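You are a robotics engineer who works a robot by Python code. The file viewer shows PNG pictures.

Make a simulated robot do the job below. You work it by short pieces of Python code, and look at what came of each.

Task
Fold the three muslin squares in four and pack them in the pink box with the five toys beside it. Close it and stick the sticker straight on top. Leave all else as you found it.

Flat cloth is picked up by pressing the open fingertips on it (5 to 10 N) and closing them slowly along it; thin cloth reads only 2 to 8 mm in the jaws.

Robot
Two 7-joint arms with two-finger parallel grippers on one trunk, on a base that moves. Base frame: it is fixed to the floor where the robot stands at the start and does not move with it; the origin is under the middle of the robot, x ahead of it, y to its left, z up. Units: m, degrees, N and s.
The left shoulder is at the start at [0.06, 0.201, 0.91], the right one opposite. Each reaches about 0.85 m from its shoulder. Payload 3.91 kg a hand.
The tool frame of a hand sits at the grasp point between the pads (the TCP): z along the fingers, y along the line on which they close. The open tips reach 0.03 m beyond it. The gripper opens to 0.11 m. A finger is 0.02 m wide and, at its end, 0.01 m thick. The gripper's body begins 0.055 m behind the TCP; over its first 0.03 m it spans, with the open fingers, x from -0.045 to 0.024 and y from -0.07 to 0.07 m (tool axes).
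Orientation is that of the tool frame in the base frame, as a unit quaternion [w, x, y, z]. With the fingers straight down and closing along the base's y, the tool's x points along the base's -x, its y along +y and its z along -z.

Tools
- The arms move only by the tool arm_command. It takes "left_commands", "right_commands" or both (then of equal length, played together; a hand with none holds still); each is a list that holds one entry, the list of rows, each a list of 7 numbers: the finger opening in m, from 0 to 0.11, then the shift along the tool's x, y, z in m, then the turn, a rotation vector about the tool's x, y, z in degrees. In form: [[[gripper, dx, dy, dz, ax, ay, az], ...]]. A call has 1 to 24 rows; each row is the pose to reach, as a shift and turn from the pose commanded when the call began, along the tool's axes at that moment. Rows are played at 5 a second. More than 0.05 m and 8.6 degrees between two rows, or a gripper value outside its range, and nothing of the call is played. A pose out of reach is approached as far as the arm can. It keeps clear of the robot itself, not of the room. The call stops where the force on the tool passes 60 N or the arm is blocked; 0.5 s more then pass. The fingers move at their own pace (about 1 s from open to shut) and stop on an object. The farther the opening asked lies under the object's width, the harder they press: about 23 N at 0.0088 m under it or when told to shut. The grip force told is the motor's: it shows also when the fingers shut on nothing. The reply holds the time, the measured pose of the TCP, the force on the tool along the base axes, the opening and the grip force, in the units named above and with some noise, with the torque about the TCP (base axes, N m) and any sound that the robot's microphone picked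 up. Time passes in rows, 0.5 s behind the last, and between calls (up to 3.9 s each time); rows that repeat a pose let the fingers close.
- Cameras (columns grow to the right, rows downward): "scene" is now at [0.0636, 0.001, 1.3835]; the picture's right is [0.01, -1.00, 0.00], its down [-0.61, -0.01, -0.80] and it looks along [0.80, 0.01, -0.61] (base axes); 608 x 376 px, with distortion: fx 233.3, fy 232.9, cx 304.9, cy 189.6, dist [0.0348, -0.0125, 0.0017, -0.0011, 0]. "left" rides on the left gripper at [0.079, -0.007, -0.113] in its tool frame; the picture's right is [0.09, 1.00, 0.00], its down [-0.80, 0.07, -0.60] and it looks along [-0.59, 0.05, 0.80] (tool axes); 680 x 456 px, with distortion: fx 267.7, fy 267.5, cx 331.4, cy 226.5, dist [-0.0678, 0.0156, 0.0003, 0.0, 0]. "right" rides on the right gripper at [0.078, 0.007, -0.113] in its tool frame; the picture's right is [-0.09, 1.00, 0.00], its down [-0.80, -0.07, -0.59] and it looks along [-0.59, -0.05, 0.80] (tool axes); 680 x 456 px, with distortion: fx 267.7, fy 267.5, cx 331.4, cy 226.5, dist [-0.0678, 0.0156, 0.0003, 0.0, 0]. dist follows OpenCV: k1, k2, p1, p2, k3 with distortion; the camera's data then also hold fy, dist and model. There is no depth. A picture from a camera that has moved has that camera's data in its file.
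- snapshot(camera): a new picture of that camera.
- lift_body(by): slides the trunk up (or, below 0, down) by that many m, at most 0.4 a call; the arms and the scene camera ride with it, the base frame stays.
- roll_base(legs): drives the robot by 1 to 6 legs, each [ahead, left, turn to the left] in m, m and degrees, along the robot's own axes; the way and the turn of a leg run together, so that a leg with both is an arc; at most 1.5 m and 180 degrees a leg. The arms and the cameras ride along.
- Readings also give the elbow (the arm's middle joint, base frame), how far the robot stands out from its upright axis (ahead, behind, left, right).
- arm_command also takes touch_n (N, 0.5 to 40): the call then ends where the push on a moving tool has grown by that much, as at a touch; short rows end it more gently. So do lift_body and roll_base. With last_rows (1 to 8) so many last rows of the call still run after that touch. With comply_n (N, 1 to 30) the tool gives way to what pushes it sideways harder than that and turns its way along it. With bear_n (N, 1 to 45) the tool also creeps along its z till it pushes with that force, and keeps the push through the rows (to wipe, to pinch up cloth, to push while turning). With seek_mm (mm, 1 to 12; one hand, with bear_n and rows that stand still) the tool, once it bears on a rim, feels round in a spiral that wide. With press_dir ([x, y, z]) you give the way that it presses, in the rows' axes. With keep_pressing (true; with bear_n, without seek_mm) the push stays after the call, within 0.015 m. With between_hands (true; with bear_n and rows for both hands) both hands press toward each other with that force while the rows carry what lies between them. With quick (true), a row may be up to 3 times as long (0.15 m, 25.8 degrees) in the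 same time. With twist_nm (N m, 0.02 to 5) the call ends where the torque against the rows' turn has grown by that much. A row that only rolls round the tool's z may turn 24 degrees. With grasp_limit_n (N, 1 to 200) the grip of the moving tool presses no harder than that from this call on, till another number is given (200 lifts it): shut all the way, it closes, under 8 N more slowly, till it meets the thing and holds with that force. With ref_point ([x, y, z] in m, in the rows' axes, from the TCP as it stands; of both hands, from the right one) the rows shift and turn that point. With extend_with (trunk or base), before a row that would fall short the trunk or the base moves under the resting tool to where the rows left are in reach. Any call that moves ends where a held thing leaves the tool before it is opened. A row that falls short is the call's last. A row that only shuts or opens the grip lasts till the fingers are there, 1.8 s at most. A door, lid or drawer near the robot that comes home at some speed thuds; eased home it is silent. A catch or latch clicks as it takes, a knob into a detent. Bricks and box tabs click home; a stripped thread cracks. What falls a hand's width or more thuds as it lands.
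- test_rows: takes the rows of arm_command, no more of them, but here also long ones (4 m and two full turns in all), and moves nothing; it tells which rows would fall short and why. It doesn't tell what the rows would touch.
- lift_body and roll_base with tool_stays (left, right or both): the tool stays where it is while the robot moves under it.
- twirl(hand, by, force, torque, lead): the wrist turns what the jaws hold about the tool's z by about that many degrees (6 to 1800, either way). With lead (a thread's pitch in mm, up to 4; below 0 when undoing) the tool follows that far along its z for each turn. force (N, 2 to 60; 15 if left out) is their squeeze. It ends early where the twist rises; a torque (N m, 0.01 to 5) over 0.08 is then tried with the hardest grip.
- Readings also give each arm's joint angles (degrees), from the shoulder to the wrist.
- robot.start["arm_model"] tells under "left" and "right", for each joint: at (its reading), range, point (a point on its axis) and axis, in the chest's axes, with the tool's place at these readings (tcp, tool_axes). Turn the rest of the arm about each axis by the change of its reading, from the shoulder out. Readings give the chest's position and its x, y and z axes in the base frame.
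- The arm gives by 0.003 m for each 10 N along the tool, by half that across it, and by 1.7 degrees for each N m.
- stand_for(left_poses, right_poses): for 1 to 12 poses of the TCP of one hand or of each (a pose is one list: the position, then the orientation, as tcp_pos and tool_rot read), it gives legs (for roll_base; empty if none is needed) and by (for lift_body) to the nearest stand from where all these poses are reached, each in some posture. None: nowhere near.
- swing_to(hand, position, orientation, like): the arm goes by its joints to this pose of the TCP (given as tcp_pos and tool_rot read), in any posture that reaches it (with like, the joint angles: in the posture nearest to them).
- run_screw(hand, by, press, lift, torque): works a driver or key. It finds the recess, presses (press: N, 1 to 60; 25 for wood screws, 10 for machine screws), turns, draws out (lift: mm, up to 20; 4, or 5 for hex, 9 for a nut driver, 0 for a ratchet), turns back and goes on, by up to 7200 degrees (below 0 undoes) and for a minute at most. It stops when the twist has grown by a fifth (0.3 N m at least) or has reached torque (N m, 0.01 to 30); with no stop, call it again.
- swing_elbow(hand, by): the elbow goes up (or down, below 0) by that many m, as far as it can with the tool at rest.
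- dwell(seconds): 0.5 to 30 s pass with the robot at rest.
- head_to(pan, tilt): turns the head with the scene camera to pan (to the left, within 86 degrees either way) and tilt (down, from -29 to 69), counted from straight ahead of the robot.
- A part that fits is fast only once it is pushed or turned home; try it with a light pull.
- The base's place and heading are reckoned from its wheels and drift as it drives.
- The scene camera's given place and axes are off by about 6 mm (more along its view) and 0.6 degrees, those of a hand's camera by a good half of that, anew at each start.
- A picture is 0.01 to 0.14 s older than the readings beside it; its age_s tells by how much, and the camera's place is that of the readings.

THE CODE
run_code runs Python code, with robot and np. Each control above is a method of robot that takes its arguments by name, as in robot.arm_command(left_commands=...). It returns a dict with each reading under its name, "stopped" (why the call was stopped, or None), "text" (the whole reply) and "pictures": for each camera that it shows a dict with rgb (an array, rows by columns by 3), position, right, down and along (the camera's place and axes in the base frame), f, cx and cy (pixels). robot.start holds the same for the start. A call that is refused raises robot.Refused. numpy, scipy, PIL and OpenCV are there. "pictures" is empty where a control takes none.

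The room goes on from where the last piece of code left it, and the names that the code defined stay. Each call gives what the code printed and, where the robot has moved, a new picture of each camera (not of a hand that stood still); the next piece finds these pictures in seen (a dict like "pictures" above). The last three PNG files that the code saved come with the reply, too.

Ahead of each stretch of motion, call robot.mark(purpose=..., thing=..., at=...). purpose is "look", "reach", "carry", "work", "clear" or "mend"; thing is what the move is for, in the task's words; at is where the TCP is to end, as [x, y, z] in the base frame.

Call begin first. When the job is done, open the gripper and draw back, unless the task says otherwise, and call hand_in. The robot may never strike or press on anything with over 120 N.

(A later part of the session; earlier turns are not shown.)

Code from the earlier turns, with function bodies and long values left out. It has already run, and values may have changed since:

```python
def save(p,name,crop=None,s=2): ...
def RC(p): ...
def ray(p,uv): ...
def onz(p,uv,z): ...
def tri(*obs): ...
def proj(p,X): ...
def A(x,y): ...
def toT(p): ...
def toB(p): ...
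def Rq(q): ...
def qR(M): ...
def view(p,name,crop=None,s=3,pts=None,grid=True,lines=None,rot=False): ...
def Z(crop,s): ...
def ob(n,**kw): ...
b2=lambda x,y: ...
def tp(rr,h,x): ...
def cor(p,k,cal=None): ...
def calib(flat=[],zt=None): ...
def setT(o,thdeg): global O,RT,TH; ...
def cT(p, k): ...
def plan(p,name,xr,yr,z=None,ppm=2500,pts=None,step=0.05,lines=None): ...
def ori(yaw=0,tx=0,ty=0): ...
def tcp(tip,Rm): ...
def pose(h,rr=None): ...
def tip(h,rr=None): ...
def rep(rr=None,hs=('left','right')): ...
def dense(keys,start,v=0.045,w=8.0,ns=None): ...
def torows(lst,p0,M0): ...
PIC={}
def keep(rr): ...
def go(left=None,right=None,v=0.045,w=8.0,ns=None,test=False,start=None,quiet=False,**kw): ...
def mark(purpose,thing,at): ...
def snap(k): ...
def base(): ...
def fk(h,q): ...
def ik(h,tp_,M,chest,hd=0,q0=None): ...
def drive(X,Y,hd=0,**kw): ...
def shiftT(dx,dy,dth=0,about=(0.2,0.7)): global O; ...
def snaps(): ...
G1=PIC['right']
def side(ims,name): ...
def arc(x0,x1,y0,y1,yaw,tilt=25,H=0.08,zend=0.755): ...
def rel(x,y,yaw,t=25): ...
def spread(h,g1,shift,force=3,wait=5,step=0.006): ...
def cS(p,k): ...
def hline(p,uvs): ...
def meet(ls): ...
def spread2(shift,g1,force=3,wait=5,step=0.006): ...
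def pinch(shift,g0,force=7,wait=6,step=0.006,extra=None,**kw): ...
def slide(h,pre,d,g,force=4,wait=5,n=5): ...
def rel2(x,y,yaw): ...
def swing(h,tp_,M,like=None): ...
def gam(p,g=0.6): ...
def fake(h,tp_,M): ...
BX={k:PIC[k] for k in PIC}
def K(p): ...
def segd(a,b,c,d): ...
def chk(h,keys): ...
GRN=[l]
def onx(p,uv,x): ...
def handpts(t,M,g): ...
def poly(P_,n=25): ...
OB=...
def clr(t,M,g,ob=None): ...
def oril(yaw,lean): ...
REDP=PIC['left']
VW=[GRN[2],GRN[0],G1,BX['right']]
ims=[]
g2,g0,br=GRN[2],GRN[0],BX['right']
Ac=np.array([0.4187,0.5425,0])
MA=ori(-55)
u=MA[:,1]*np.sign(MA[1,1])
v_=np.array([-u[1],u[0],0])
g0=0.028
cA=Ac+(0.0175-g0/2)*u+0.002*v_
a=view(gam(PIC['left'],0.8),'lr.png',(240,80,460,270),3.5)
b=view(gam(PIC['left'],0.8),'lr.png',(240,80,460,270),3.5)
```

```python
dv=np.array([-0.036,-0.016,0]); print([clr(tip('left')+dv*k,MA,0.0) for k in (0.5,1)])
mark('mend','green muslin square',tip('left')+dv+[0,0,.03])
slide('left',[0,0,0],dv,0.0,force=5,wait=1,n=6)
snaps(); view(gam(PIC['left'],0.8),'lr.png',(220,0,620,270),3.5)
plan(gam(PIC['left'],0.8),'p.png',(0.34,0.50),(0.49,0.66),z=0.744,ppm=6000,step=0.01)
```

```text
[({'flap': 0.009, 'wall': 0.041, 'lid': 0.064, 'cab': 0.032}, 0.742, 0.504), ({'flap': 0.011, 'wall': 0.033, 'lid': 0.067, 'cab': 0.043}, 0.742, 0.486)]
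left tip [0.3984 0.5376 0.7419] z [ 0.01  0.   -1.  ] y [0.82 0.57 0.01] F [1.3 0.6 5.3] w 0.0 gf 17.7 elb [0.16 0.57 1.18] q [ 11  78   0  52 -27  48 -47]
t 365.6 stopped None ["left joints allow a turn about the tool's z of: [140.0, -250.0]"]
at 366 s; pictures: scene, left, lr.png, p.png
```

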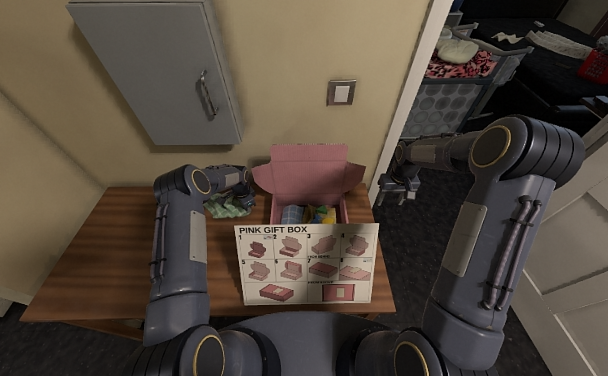

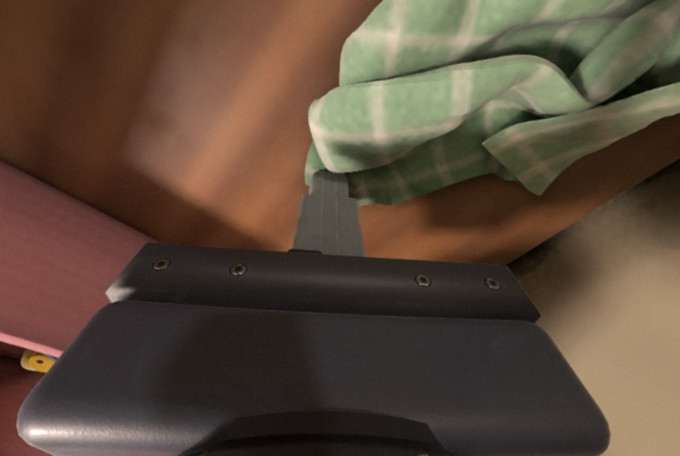

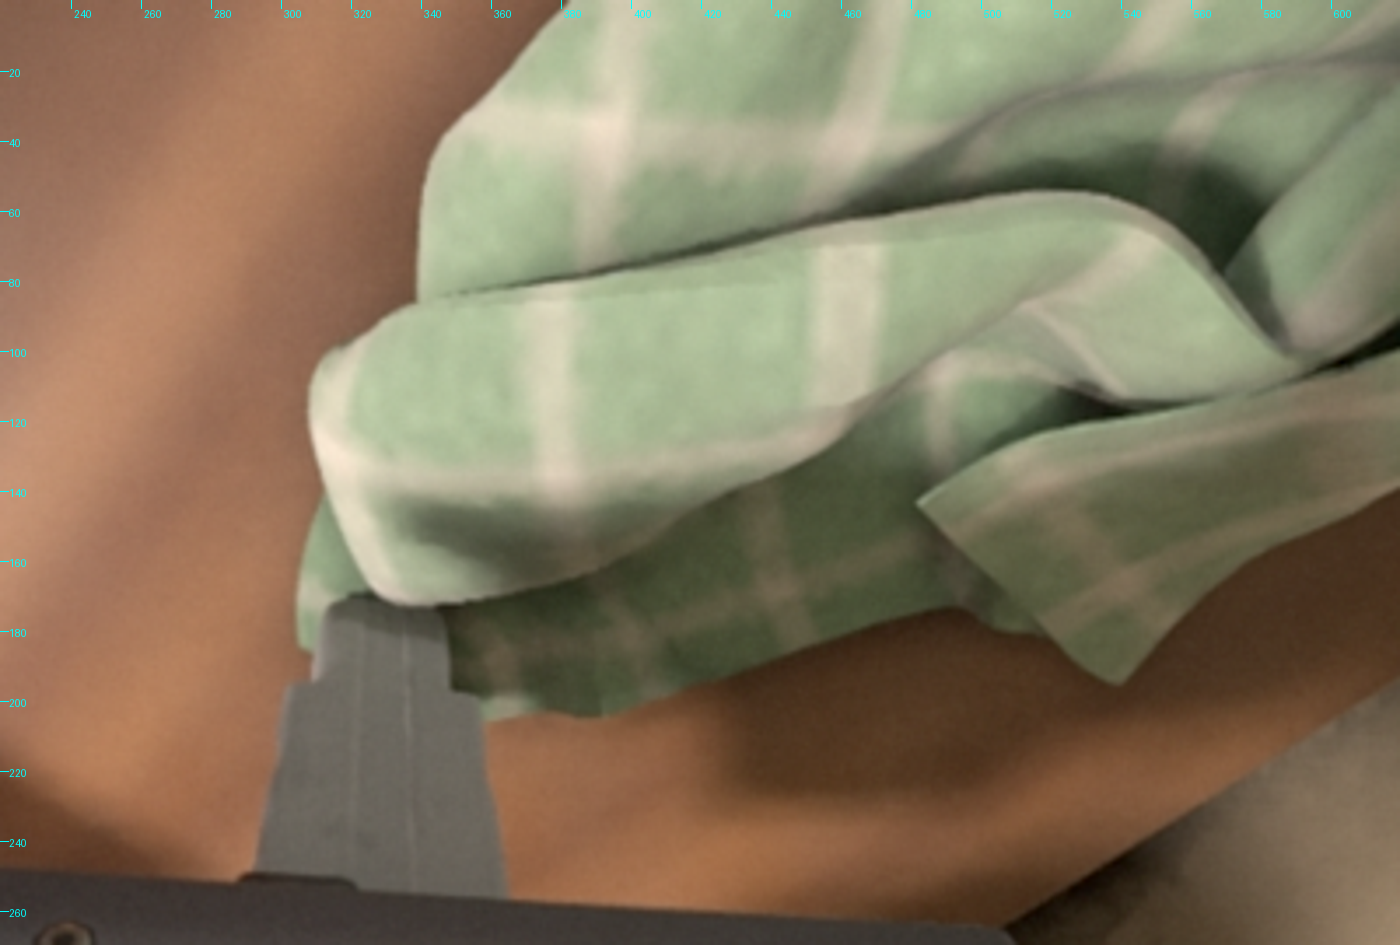

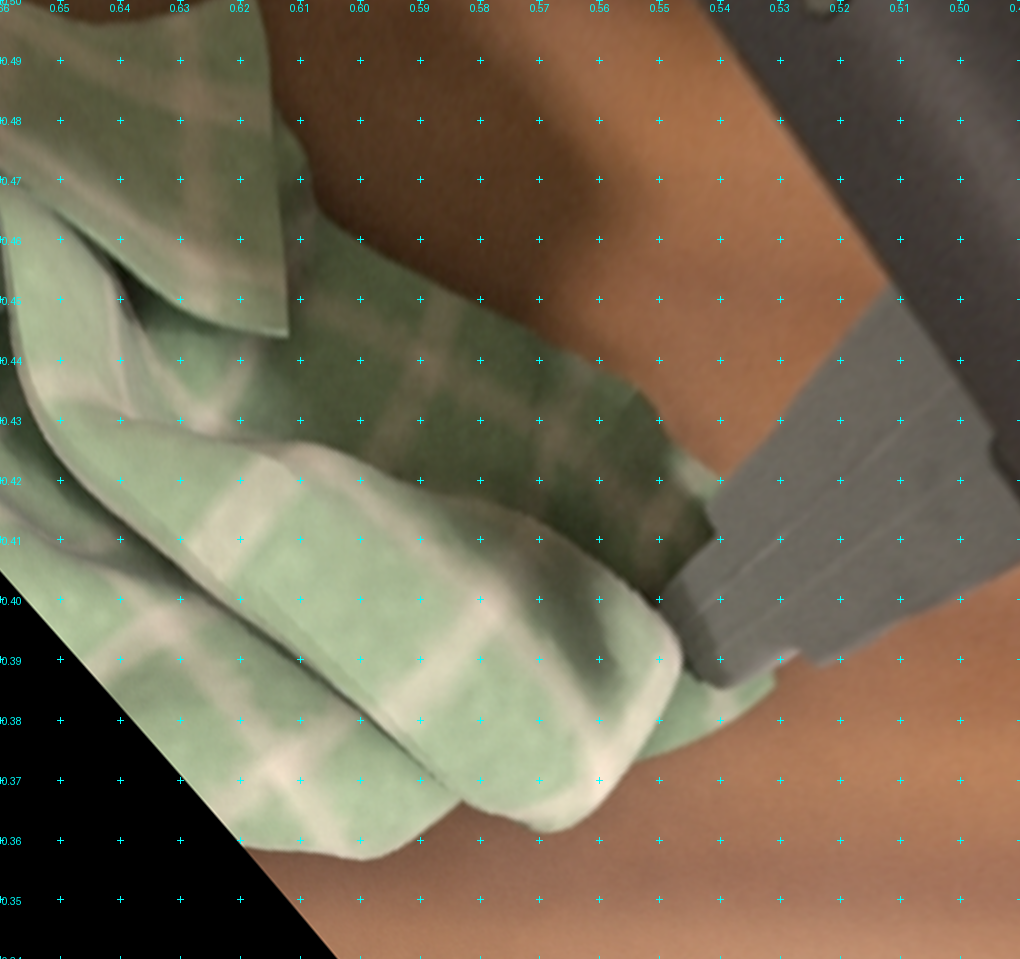

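```python
t0=tip('left'); g0=0.038; c2=t0+0.011*u+0.003*v_; c2[2]=0
mark('reach','green muslin square',c2+[0,0,0.772])
go(left=[([t0[0],t0[1],0.7505],MA,0.0),(c2+[0,0,0.7495],MA,g0),(c2+[0,0,0.7435],MA,g0)],ns=[1,3,2],v=0.02)
snaps(); a=view(gam(PIC['left'],0.8),'lr.png',(240,80,460,270),3.5)
pinch({'left':[0,0,0]},g0,7,wait=5,step=0.005)
snaps(); b=view(gam(PIC['left'],0.8),'lr.png',(240,80,460,270),3.5); side([a,b],'lr.png')
```

```text
left tip [0.4034 0.5462 0.7418] z [-0.  0. -1.] y [ 0.82  0.58 -0.  ] F [-0.1  0.   1.1] w 0.0379 gf 0.0 elb [0.16 0.57 1.18] q [ 12  80   0  48 -26  51 -48]
t 367.2 stopped None ["left joints allow a turn about the tool's z of: [130.0, -250.0]"]
left tip [0.4049 0.5463 0.7416] z [-0.  0. -1.] y [ 0.82  0.58 -0.  ] F [-1.  -0.3  8.2] w 0.0024 gf 14.5 elb [0.16 0.57 1.17] q [ 12  80   0  48 -26  51 -48]
t 371.6 stopped None ["left joints allow a turn about the tool's z of: [130.0, -250.0]"]
at 372 s; pictures: scene, left, lr.png
```

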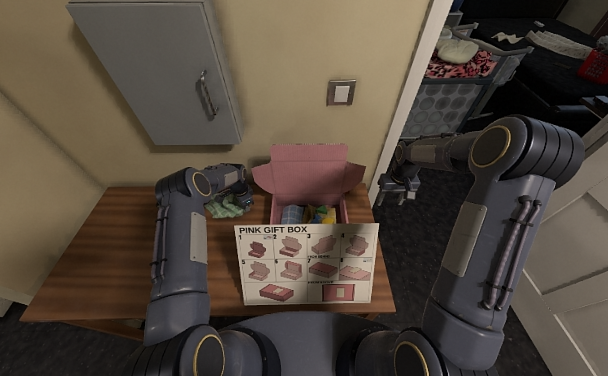

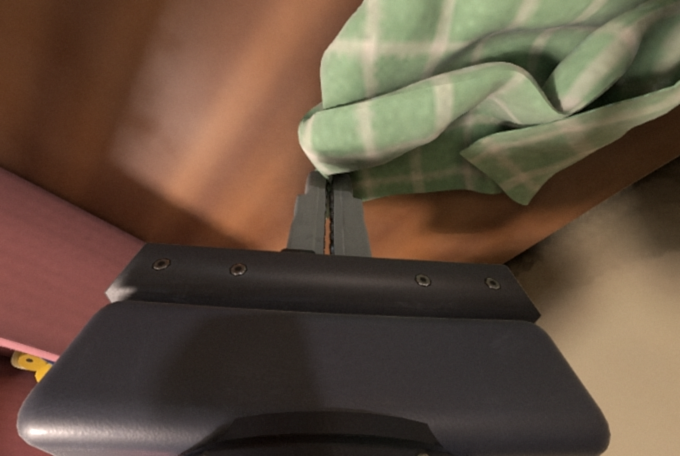

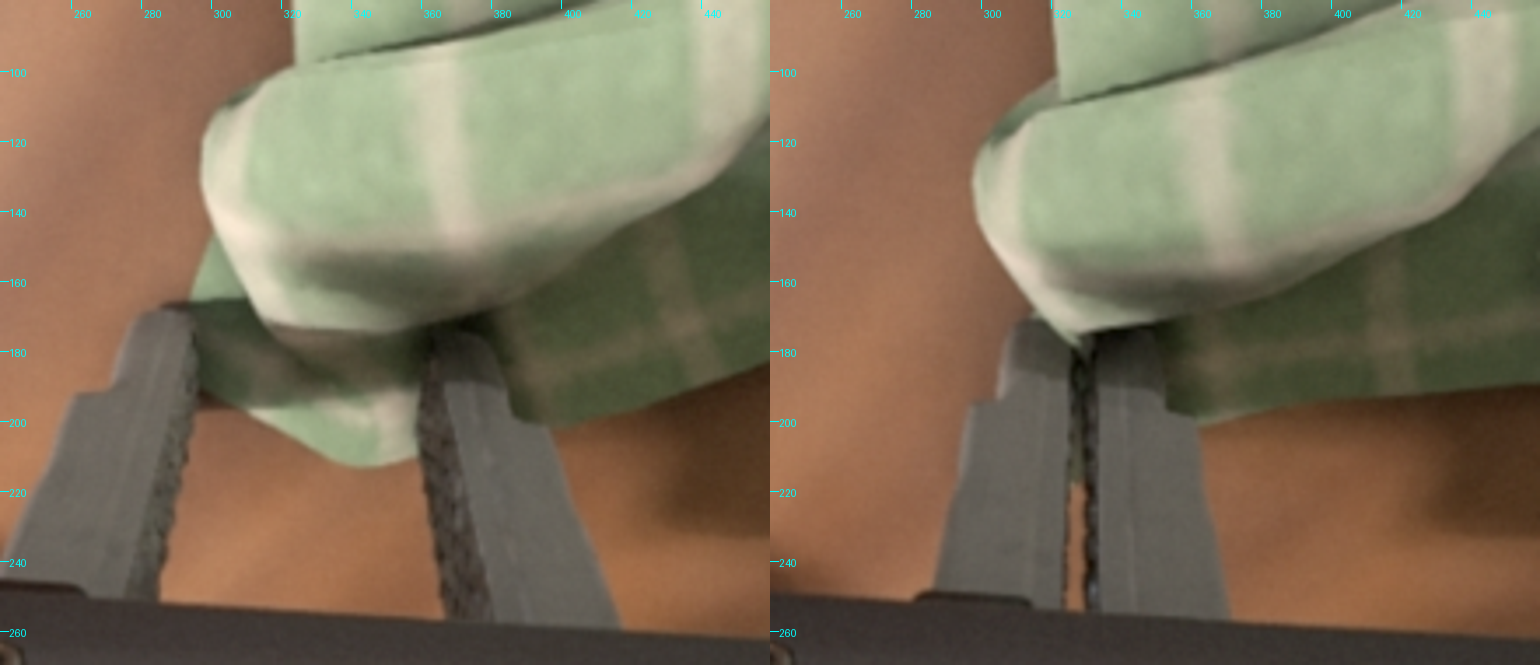

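```python
KL=[([0.385,0.56,0.80],MA,0),([0.31,0.64,0.93],ori(-70),0),([0.23,0.72,1.07],ori(-85),0),([0.2,0.75,1.15],ori(-90),0)]
KR=[([0.29,0.01,0.95],ori(0),0.06),([0.28,0.05,1.0],ori(15),0.06),([0.26,0.08,1.05],ori(35),0.06),([0.25,0.09,1.07],ori(45),0.06)]
chk('left',KL)
mark('work','green muslin square',[0.2,0.75,1.18])
go(left=KL,right=KR,v=[0.025,0.035,0.035,0.025])
snaps(); view(gam(PIC['scene'],0.8),'s.png',(60,80,300,300),5)
```

```text
[0.385 0.56  0.8  ] [ 11.  69.   0.  60. -26.  50. -48.] err 0.0 elb [0.15 0.59 1.23] card-forearm 0.176
[0.31 0.64 0.93] [ 16.  43.  -0.  81. -24.  53. -71.] err 0.0 elb [0.06 0.64 1.35] card-forearm 0.252
[0.23 0.72 1.07] [  23.   21.   -0.   85.  -20.   68. -100.] err 0.0 elb [-0.05  0.65  1.42] card-forearm 0.372
[0.2  0.75 1.15] [  24.   14.   -0.   78.  -18.   80. -111.] err 0.0 elb [-0.09  0.64  1.44] card-forearm 0.447
left tip [0.1986 0.7512 1.1455] z [-0.   -0.01 -1.  ] y [ 1. -0. -0.] F [ 0.1 -0.  -0.6] w 0.0024 gf 14.2 elb [-0.09  0.65  1.43] q [  33   14   10   78  -21   80 -109]
right tip [0.2508 0.0913 1.0698] z [-0. -0. -1.] y [-0.7   0.71  0.  ] F [-0.3  0.4 -0.1] w 0.0612 gf 0.0 elb [-0.03  0.01  1.43] q [ -8  28   1  91 -22  67 -28]
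t 376.4 stopped None ["left joints allow a turn about the tool's z of: [60.0, -290.0]", "right joints allow a turn about the tool's z of: [260.0, -160.0]"]
at 378 s; pictures: scene, right, left, s.png
```

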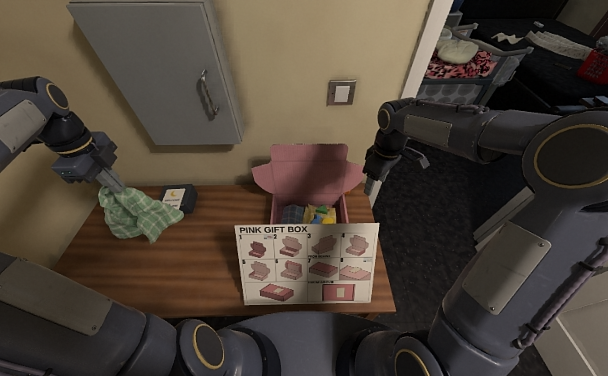

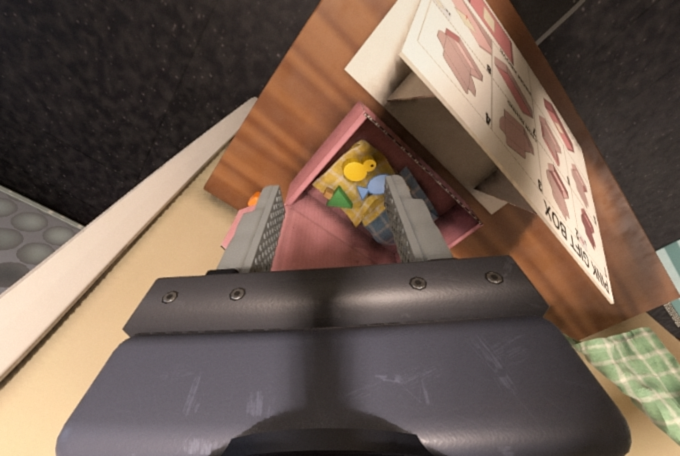

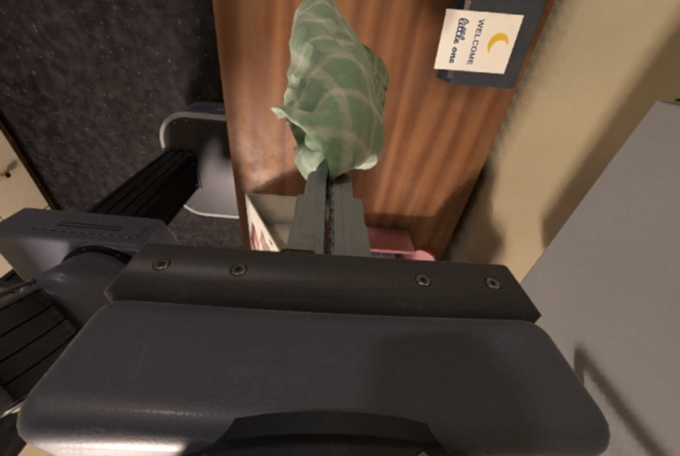

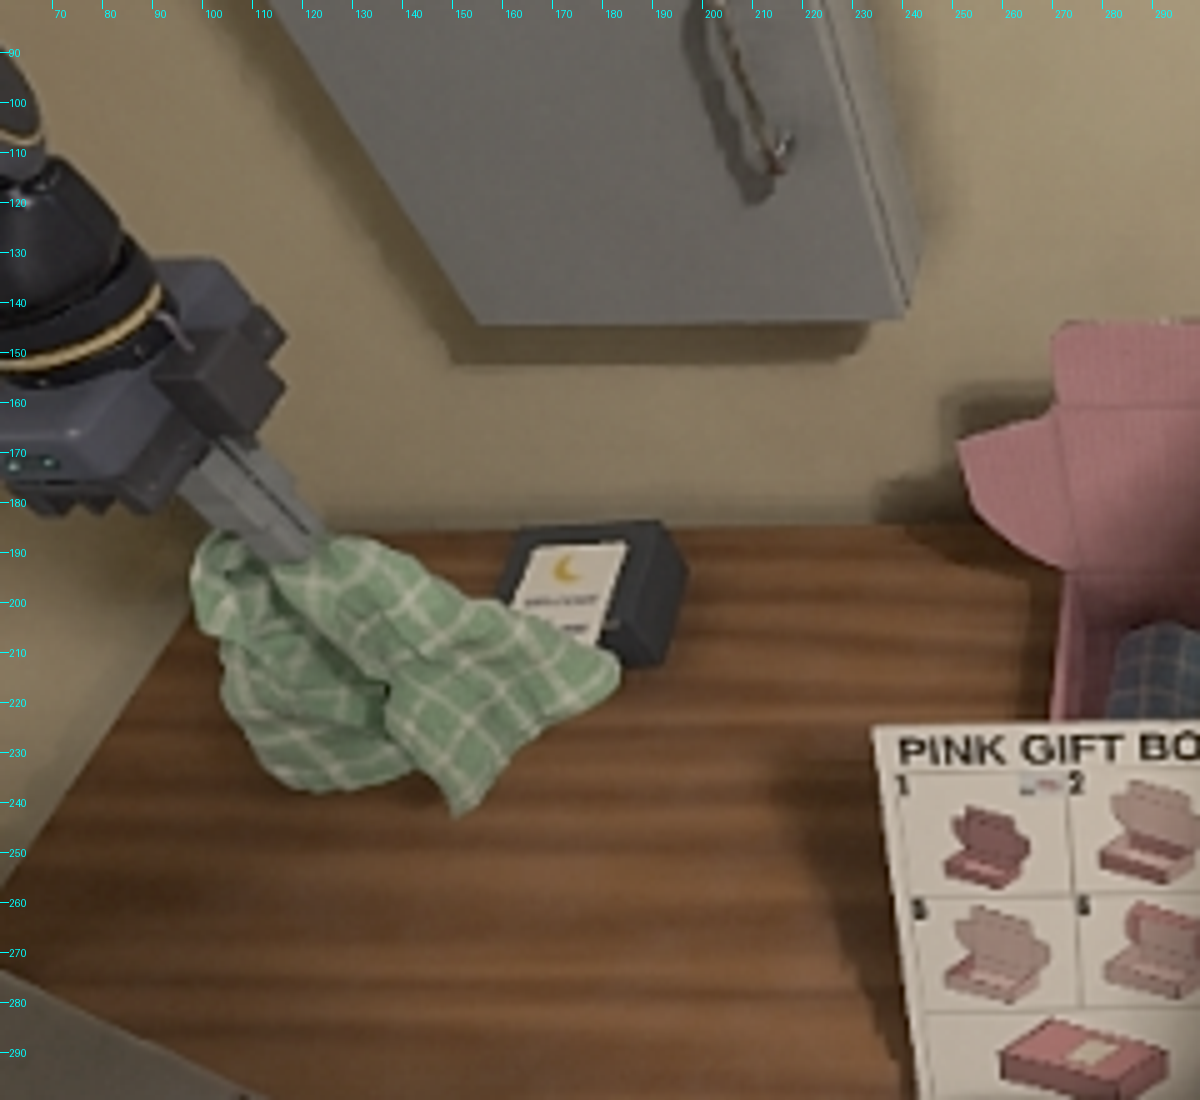

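```python
HG0={k:PIC[k] for k in PIC}
mark('work','green muslin square',[0.2,0.75,1.18])
drive(-0.33,0.745,tool_stays='left')
snaps(); HG1={k:PIC[k] for k in PIC}
view(gam(PIC['scene'],0.8),'s.png',(220,100,420,300),5)
view(gam(PIC['right'],0.8),'r.png',None,2)
```

```text
left tip [0.1955 0.7423 1.1455] z [ 0.   -0.01 -1.  ] y [ 1. -0.  0.] F [ 0.2  0.2 -0.1] w 0.0024 gf 13.9 elb [-0.05  0.94  1.38] q [-19  47  22  59 -32  89 -51]
right tip [0.1456 0.5399 1.0696] z [-0.  0. -1.] y [-0.72  0.69  0.  ] F [-0.1  0.2 -0.5] w 0.0612 gf 0.1 elb [-0.13  0.45  1.43] q [ -8  27   1  91 -22  67 -28]
t 387.6 stopped None []
(array([-0.3399,  0.7346,  1.1408]), np.float64(0.08230486223362732))
at 388 s; pictures: scene, right, left, s.png, r.png
```

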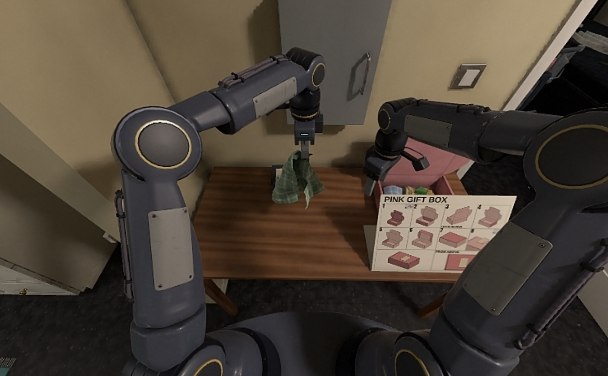

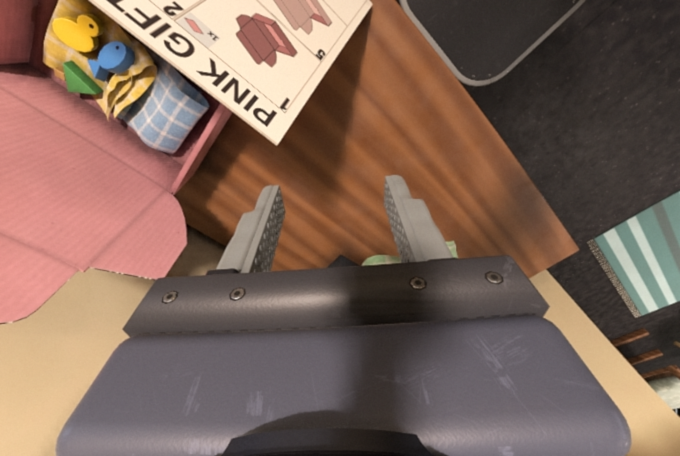

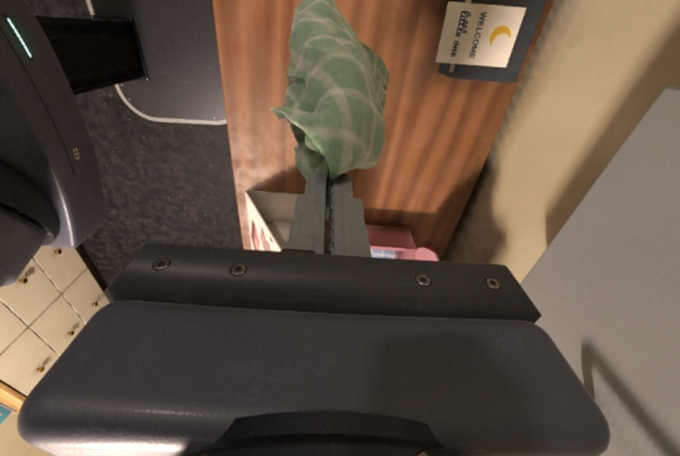

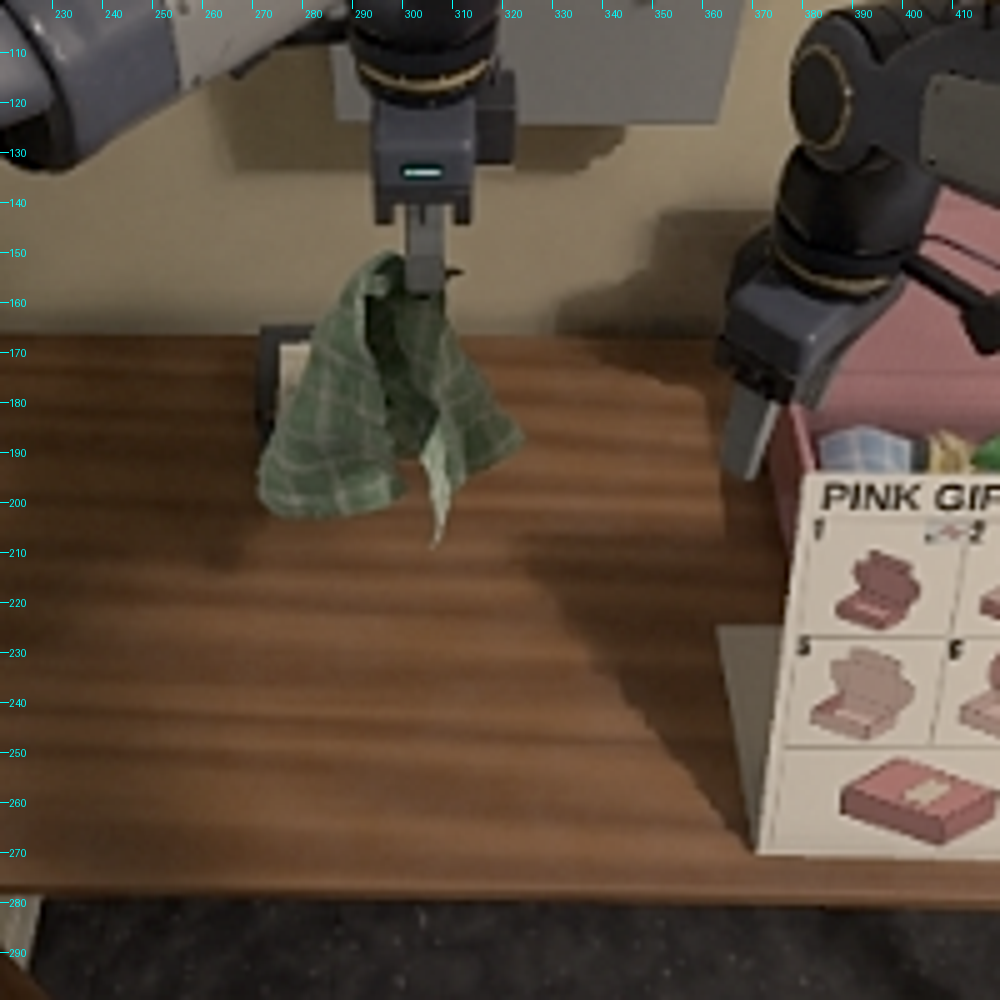

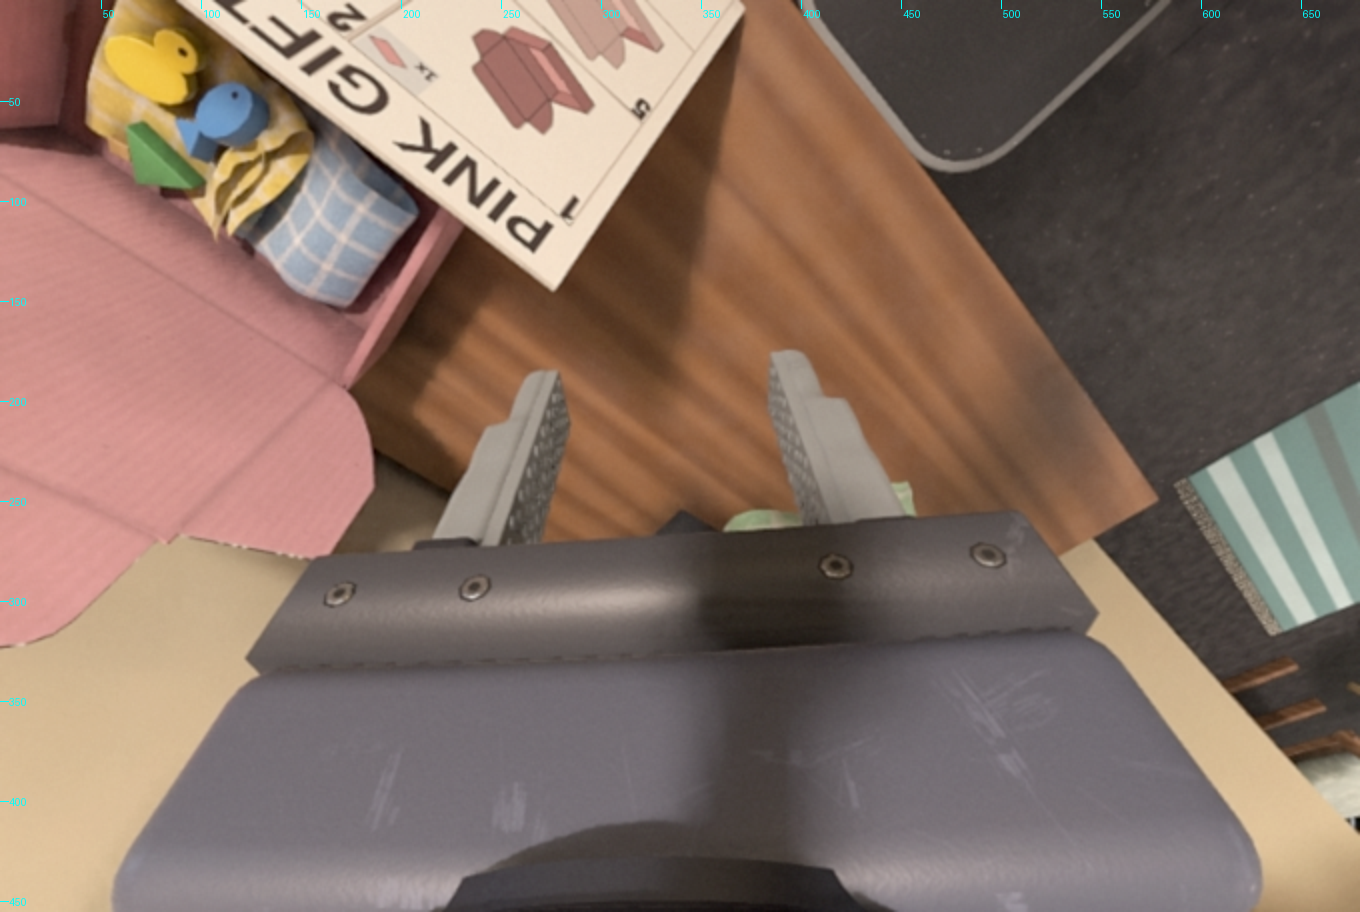

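```python
s1,s0=HG1['scene'],HG0['scene']
view(gam(s1,0.8),'s.png',(150,155,530,300),4)
print('base rim',[ (onz(HG1['right'],uv,z)-base()[0])[:2].round(3).tolist() for z in (0.2,0.3) for uv in [(408,10),(455,72),(477,85),(500,77),(585,0)]])
print('base rim L',[ (onz(HG1['left'],uv,z)-base()[0])[:2].round(3).tolist() for z in (0.2,0.3) for uv in [(116,86),(130,108),(160,121),(226,123)]])
a=view(gam(s0,0.7),'lr.png',(90,175,190,255),8); b=view(gam(s1,0.7),'lr.png',(255,140,355,220),8); side([a,b],'lr.png')
```

```text
base rim [[0.221, -0.121], [0.225, 0.127], [0.197, 0.218], [0.128, 0.255], [-0.157, 0.258], [0.241, -0.133], [0.245, 0.09], [0.219, 0.172], [0.158, 0.206], [-0.1, 0.208]]
base rim L [[-0.267, -0.131], [-0.24, -0.209], [-0.132, -0.254], [0.137, -0.246], [-0.194, -0.111], [-0.169, -0.182], [-0.071, -0.223], [0.173, -0.216]]
at 388 s; pictures: s.png, lr.png
```

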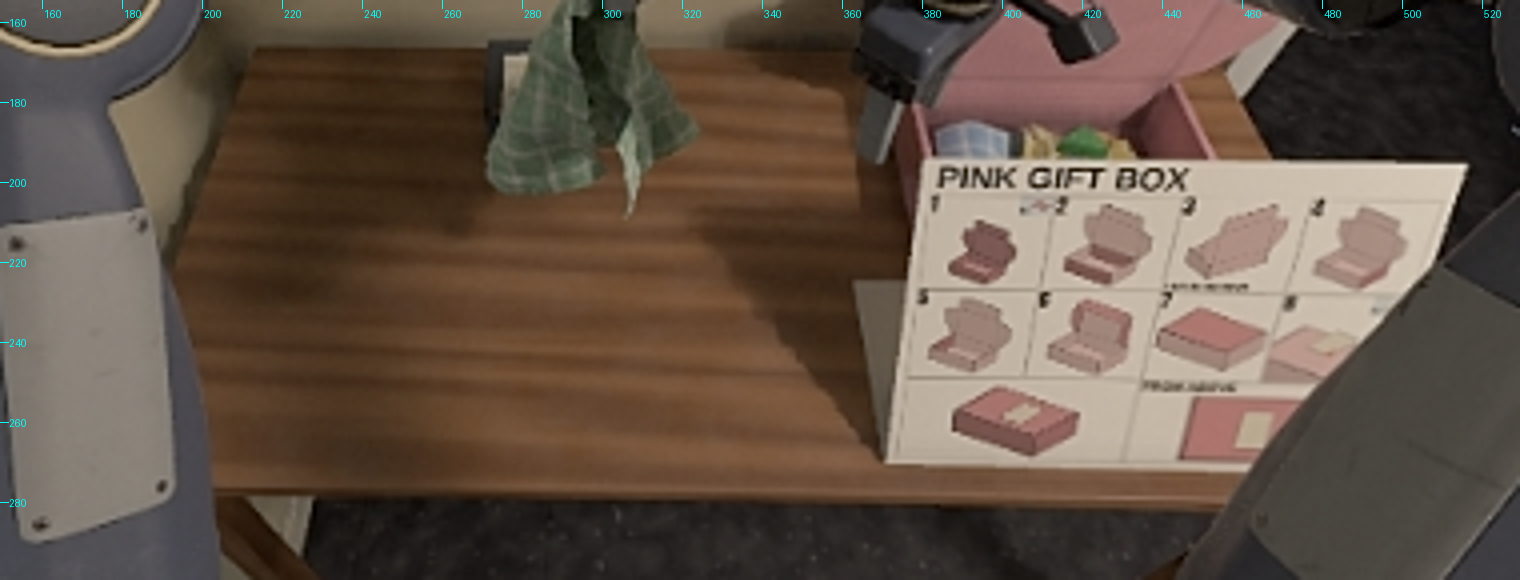

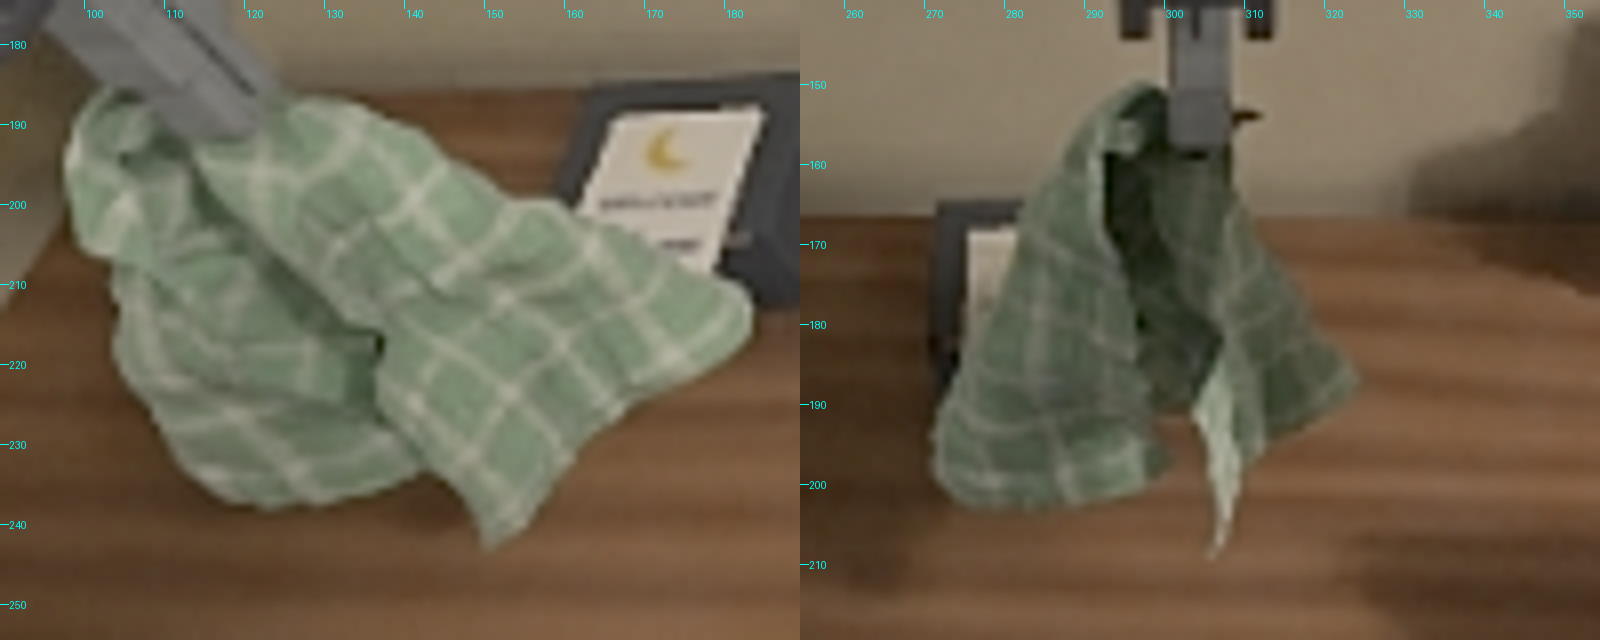

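```python
print('card FL',onz(s1,(370.8,270.3),.7413),'card base BL',onz(s1,(362.8,224.8),.743),'table BL',onz(s1,(213,166.5),.7413),'front',onz(s1,(210,277.3),.7413),onz(s1,(450,279.5),.7413))
print('R: card top L',tri((HG1['right'],(276.5,145)),(s1,(380.5,194))),'table FL',onz(HG1['right'],(578.5,249),.7413),'card FL',onz(HG1['right'],(373,4),.7413))
s0m=dict(s0); s0m['position']=s0['position']+[-0.003,-0.009,0]
print('tip',tri((s1,(306,209)),(s0m,(150.5,243.5))),tri((s1,(306,209)),(HG1['right'],(454,241))))
print('right bulge',tri((s1,(324.5,186.5)),(s0m,(183.5,214))))
print('edge kink',tri((s1,(303.5,190)),(s0m,(136.5,224))))
print('left',tri((s1,(300.5,197.5)),(s0m,(142,233))))
print('fingertip check',proj(s1,tip('left')))
view(gam(HG1['right'],0.8),'r.png',(340,200,500,290),7)
```

```text
card FL [0.0203 0.5023 0.7413] card base BL [0.2092 0.5027 0.743 ] table BL [0.5501 1.214  0.7413] front [-0.0061  1.0818  0.7413] [-0.0087  0.2294  0.7413]
R: card top L (array([0.1684, 0.5019, 1.0046]), [0.0005, 0.0005]) table FL [0.0027 1.2105 0.7413] card FL [0.0189 0.5051 0.7413]
tip (array([0.1404, 0.7389, 0.9577]), [0.0006, 0.0006]) (array([0.1438, 0.7393, 0.9553]), [0.0009, 0.0009])
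right bulge (array([0.2385, 0.6739, 0.9584]), [0.0011, 0.0011])
edge kink (array([0.1613, 0.7467, 1.0322]), [0.0001, 0.0001])
left (array([0.1616, 0.7562, 0.9881]), [0.0031, 0.0031])
fingertip check [[304.8229 155.1624]]
at 388 s; pictures: r.png
```

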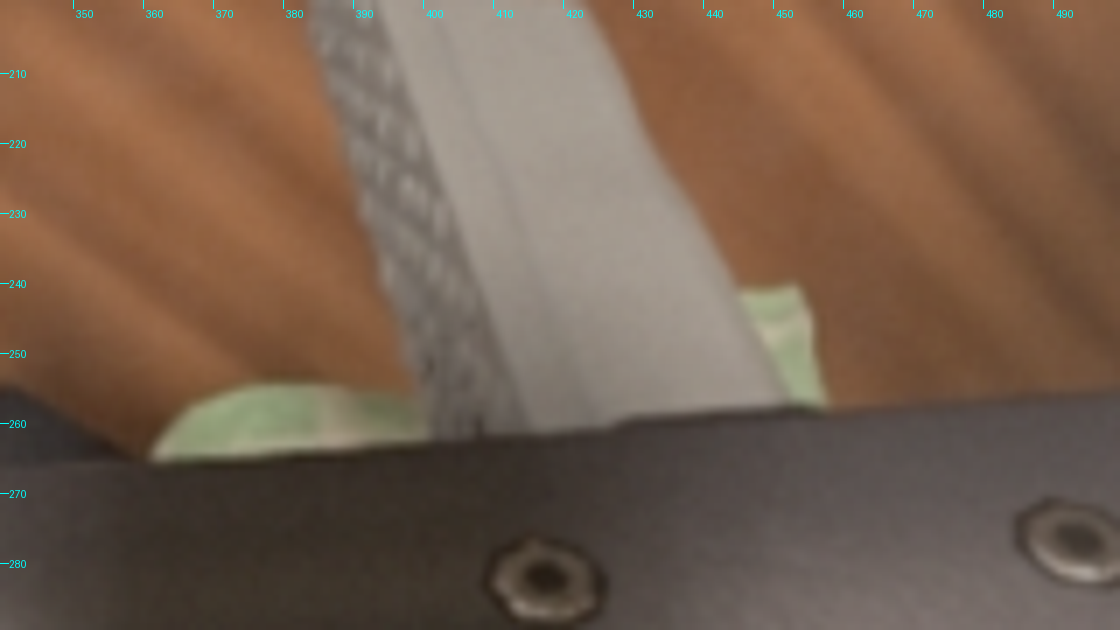

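```python
OB['card']=poly([[0.02,0.08,0.741],[0.02,0.503,0.741],[0.168,0.503,1.008],[0.168,0.08,1.008]],40)
KL=[([0.15,0.82,1.15],ori(-45),0),([0.10,0.89,1.145],ori(0),0)]
KR=[([0.12,0.66,1.05],oril(75,32),0.045),([0.103,0.775,0.995],oril(90,65),0.035)]
chk('right',KR); print([clr(*k,ob={'card':OB['card']}) for k in KR]); chk('left',KL)
mark('reach','green muslin square',tcp(*KR[-1][:2]))
go(left=KL,right=KR,w=7.5)
snaps()
a=view(gam(PIC['scene'],0.8),'lr.png',(200,130,340,260),6); b=view(gam(PIC['right'],0.8),'lr.png',(200,20,460,280),3); side([a,b],'lr.png')
```

```text
[0.12 0.66 1.05] [ -6.  24.   1. 108.  15.  40. -81.] err 0.0 elb [-0.14  0.44  1.44] card-forearm 0.253
[0.103 0.775 0.995] [  -1.   48.    1.  107.   67.   49. -145.] err 0.0 elb [-0.03  0.46  1.36] card-forearm 0.12
[({'card': 0.114}, 1.045, 0.187), ({'card': 0.078}, 0.957, 0.178)]
[0.15 0.82 1.15] [-24.  32.   0.  77. -19.  81. -16.] err 0.0 elb [-0.12  0.97  1.44] card-forearm 0.492
[0.1   0.89  1.145] [-18.  19.  -0.  92. -19.  76.  24.] err 0.0 elb [-0.18  1.01  1.45] card-forearm 0.54
left tip [0.1001 0.892  1.1457] z [-0.  0. -1.] y [0. 1. 0.] F [ 0.5  0.1 -0.2] w 0.0024 gf 14.6 elb [-0.18  1.02  1.45] q [-16  19   4  92 -21  77  25]
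right tip [0.1032 0.7762 0.9945] z [ 0.    0.9  -0.43] y [-1.  0. -0.] F [ 0.5  1.  -0.2] w 0.0341 gf 0.0 elb [-0.04  0.33  1.25] q [  32   59   46  107   15   27 -107]
t 392.4 stopped None ["left joints allow a turn about the tool's z of: [210.0, -220.0]", "right joints allow a turn about the tool's z of: [320.0, -130.0]"]
at 395 s; pictures: scene, right, left, lr.png
```

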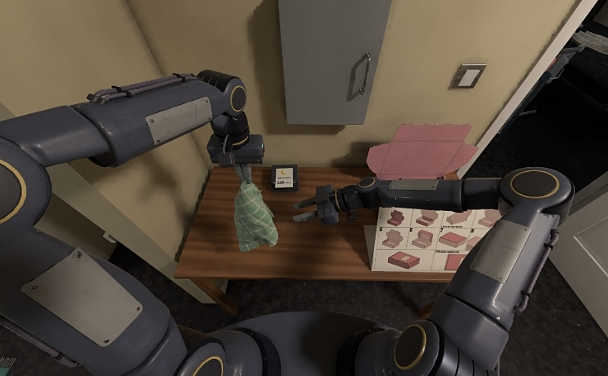

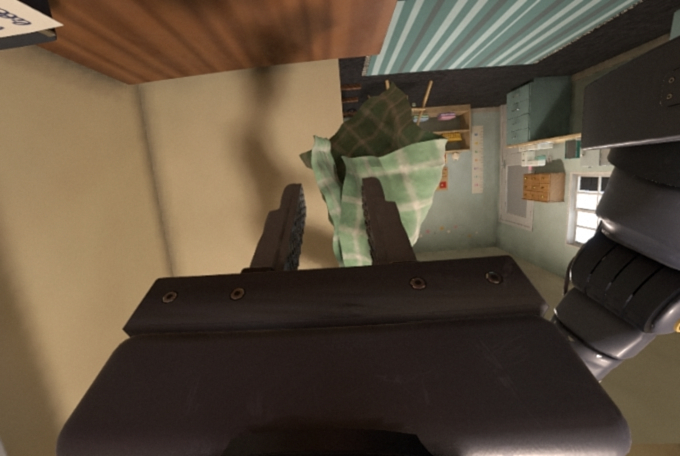

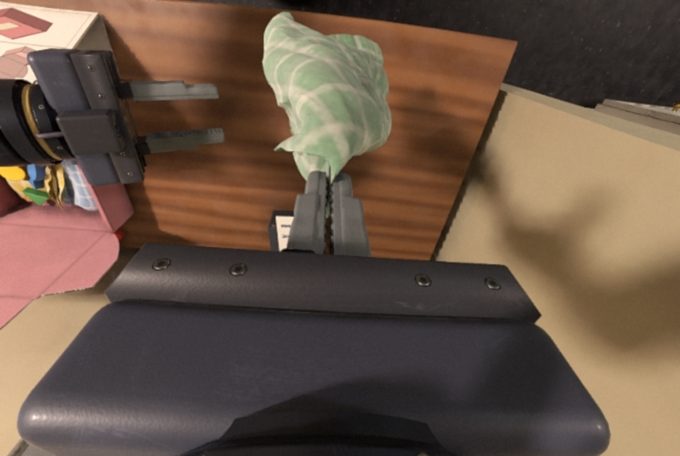

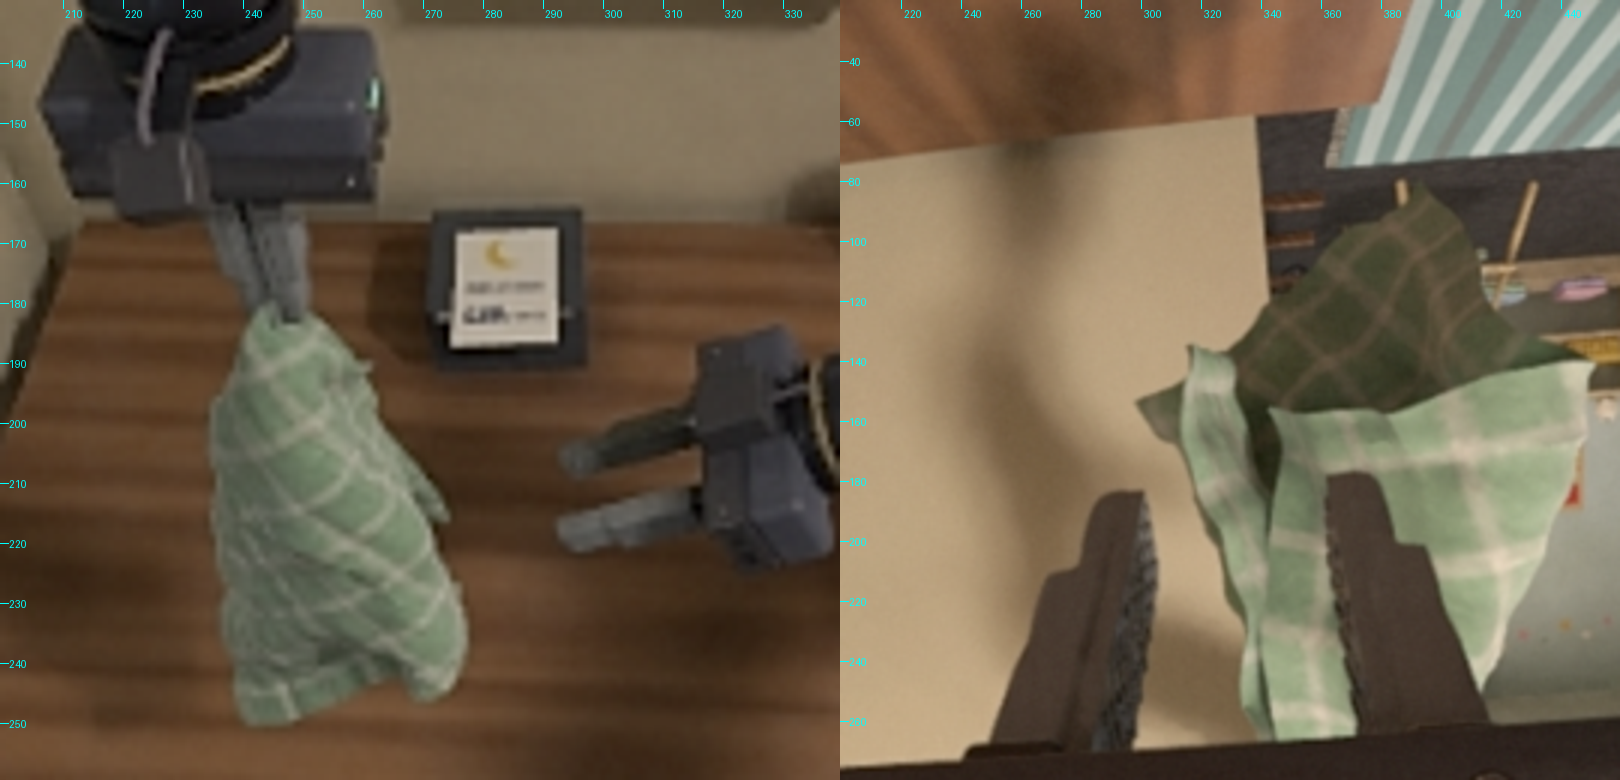

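```python
r,s,l=PIC['right'],PIC['scene'],PIC['left']
Cc=tri((r,(316,135)),(s,(274,216.5))); print('C',Cc, 'in left',proj(l,Cc[0]), 'pred',[0.103,0.8385,0.955])
print('C l',tri((r,(316,135)),(l,(275,150))))
def ony(p,uv,y):
    o,d=ray(p,uv); return o+d*(y-o[1])/d[1]
print('D ray',[ony(r,(342,155),y).round(3) for y in (0.83,0.85,0.87)])
print('C edge',[ony(r,uv,y).round(3) for uv,y in [((314,165),0.843),((325,200),0.847),((335,230),0.85),((331,140),0.87)]])
for y in (0.83,0.85,0.87): print(proj(s,ony(r,(342,155),y)),proj(l,ony(r,(342,155),y)))
view(gam(l,0.8),'l.png',(240,0,400,200),5)
```

```text
C (array([0.1166, 0.8429, 0.9498]), [0.0001, 0.0001]) in left [[287.1894 119.3325]] pred [0.103, 0.8385, 0.955]
C l (array([0.1331, 0.8301, 0.9586]), [0.019, 0.019])
D ray [array([0.096, 0.83 , 0.968]), array([0.096, 0.85 , 0.967]), array([0.096, 0.87 , 0.966])]
C edge [array([0.12 , 0.843, 0.974]), array([0.114, 0.847, 1.004]), array([0.107, 0.85 , 1.032]), array([0.106, 0.87 , 0.951])]
[[276.9066 218.8028]] [[273.4934 104.5826]]
[[270.5595 219.016 ]] [[291.479  105.7136]]
[[264.2277 219.2306]] [[309.2646 106.8983]]
at 395 s; pictures: l.png
```

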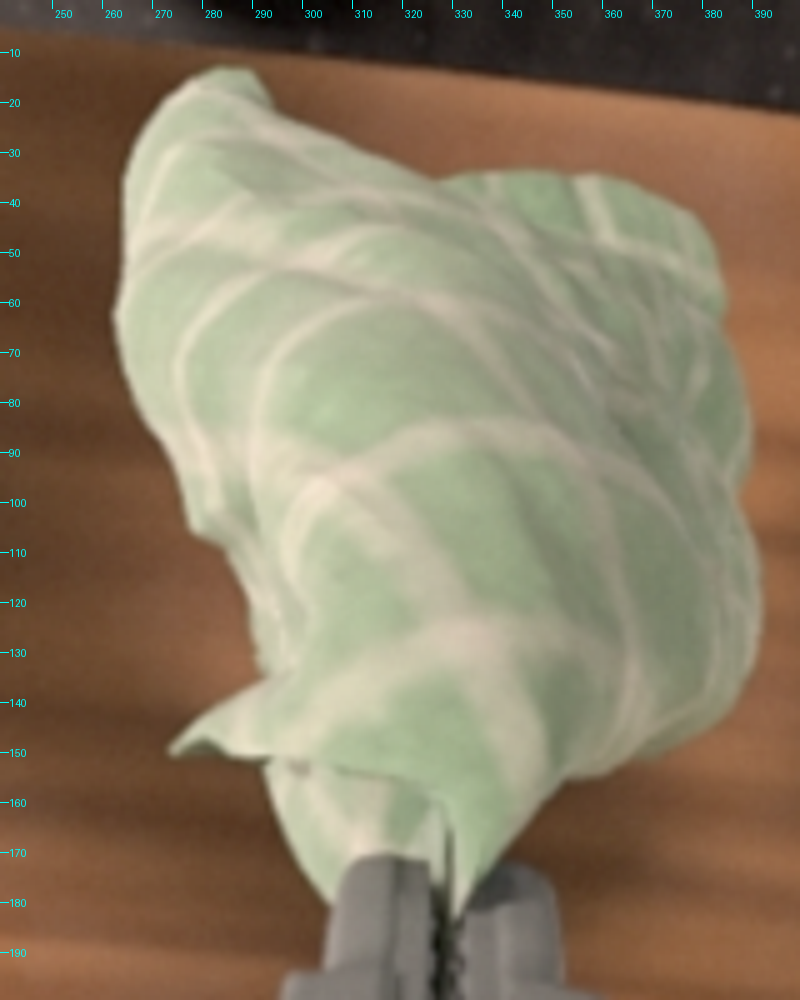

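```python
MR=oril(90,65); c0=np.array([0.1205,0.866,0.961])
mark('reach','green muslin square',tcp(c0,MR))
go(right=[(c0-0.055*MR[:,2],MR,0.032),(c0,MR,0.032),(c0+[-0.004,0,0],MR,0.0),(c0+[-0.004,0,0],MR,0.0)],v=[0.025,0.015,0.01,0.01],ns=[2,4,3,2])
snaps()
a=view(gam(PIC['scene'],0.8),'lr.png',(200,130,340,260),6); b=view(gam(PIC['right'],0.8),'lr.png',(200,20,460,280),3); side([a,b],'lr.png')
```

```text
right tip [0.1166 0.8669 0.9618] z [ 0.    0.91 -0.42] y [-1.  0.  0.] F [ 0.2  0.9 -0.4] w 0.0019 gf 22.8 elb [0.02 0.4  1.21] q [  20   71   44   99   14   18 -105]
t 396.8 stopped None ["right joints allow a turn about the tool's z of: [320.0, -130.0]"]
at 397 s; pictures: scene, right, lr.png
```

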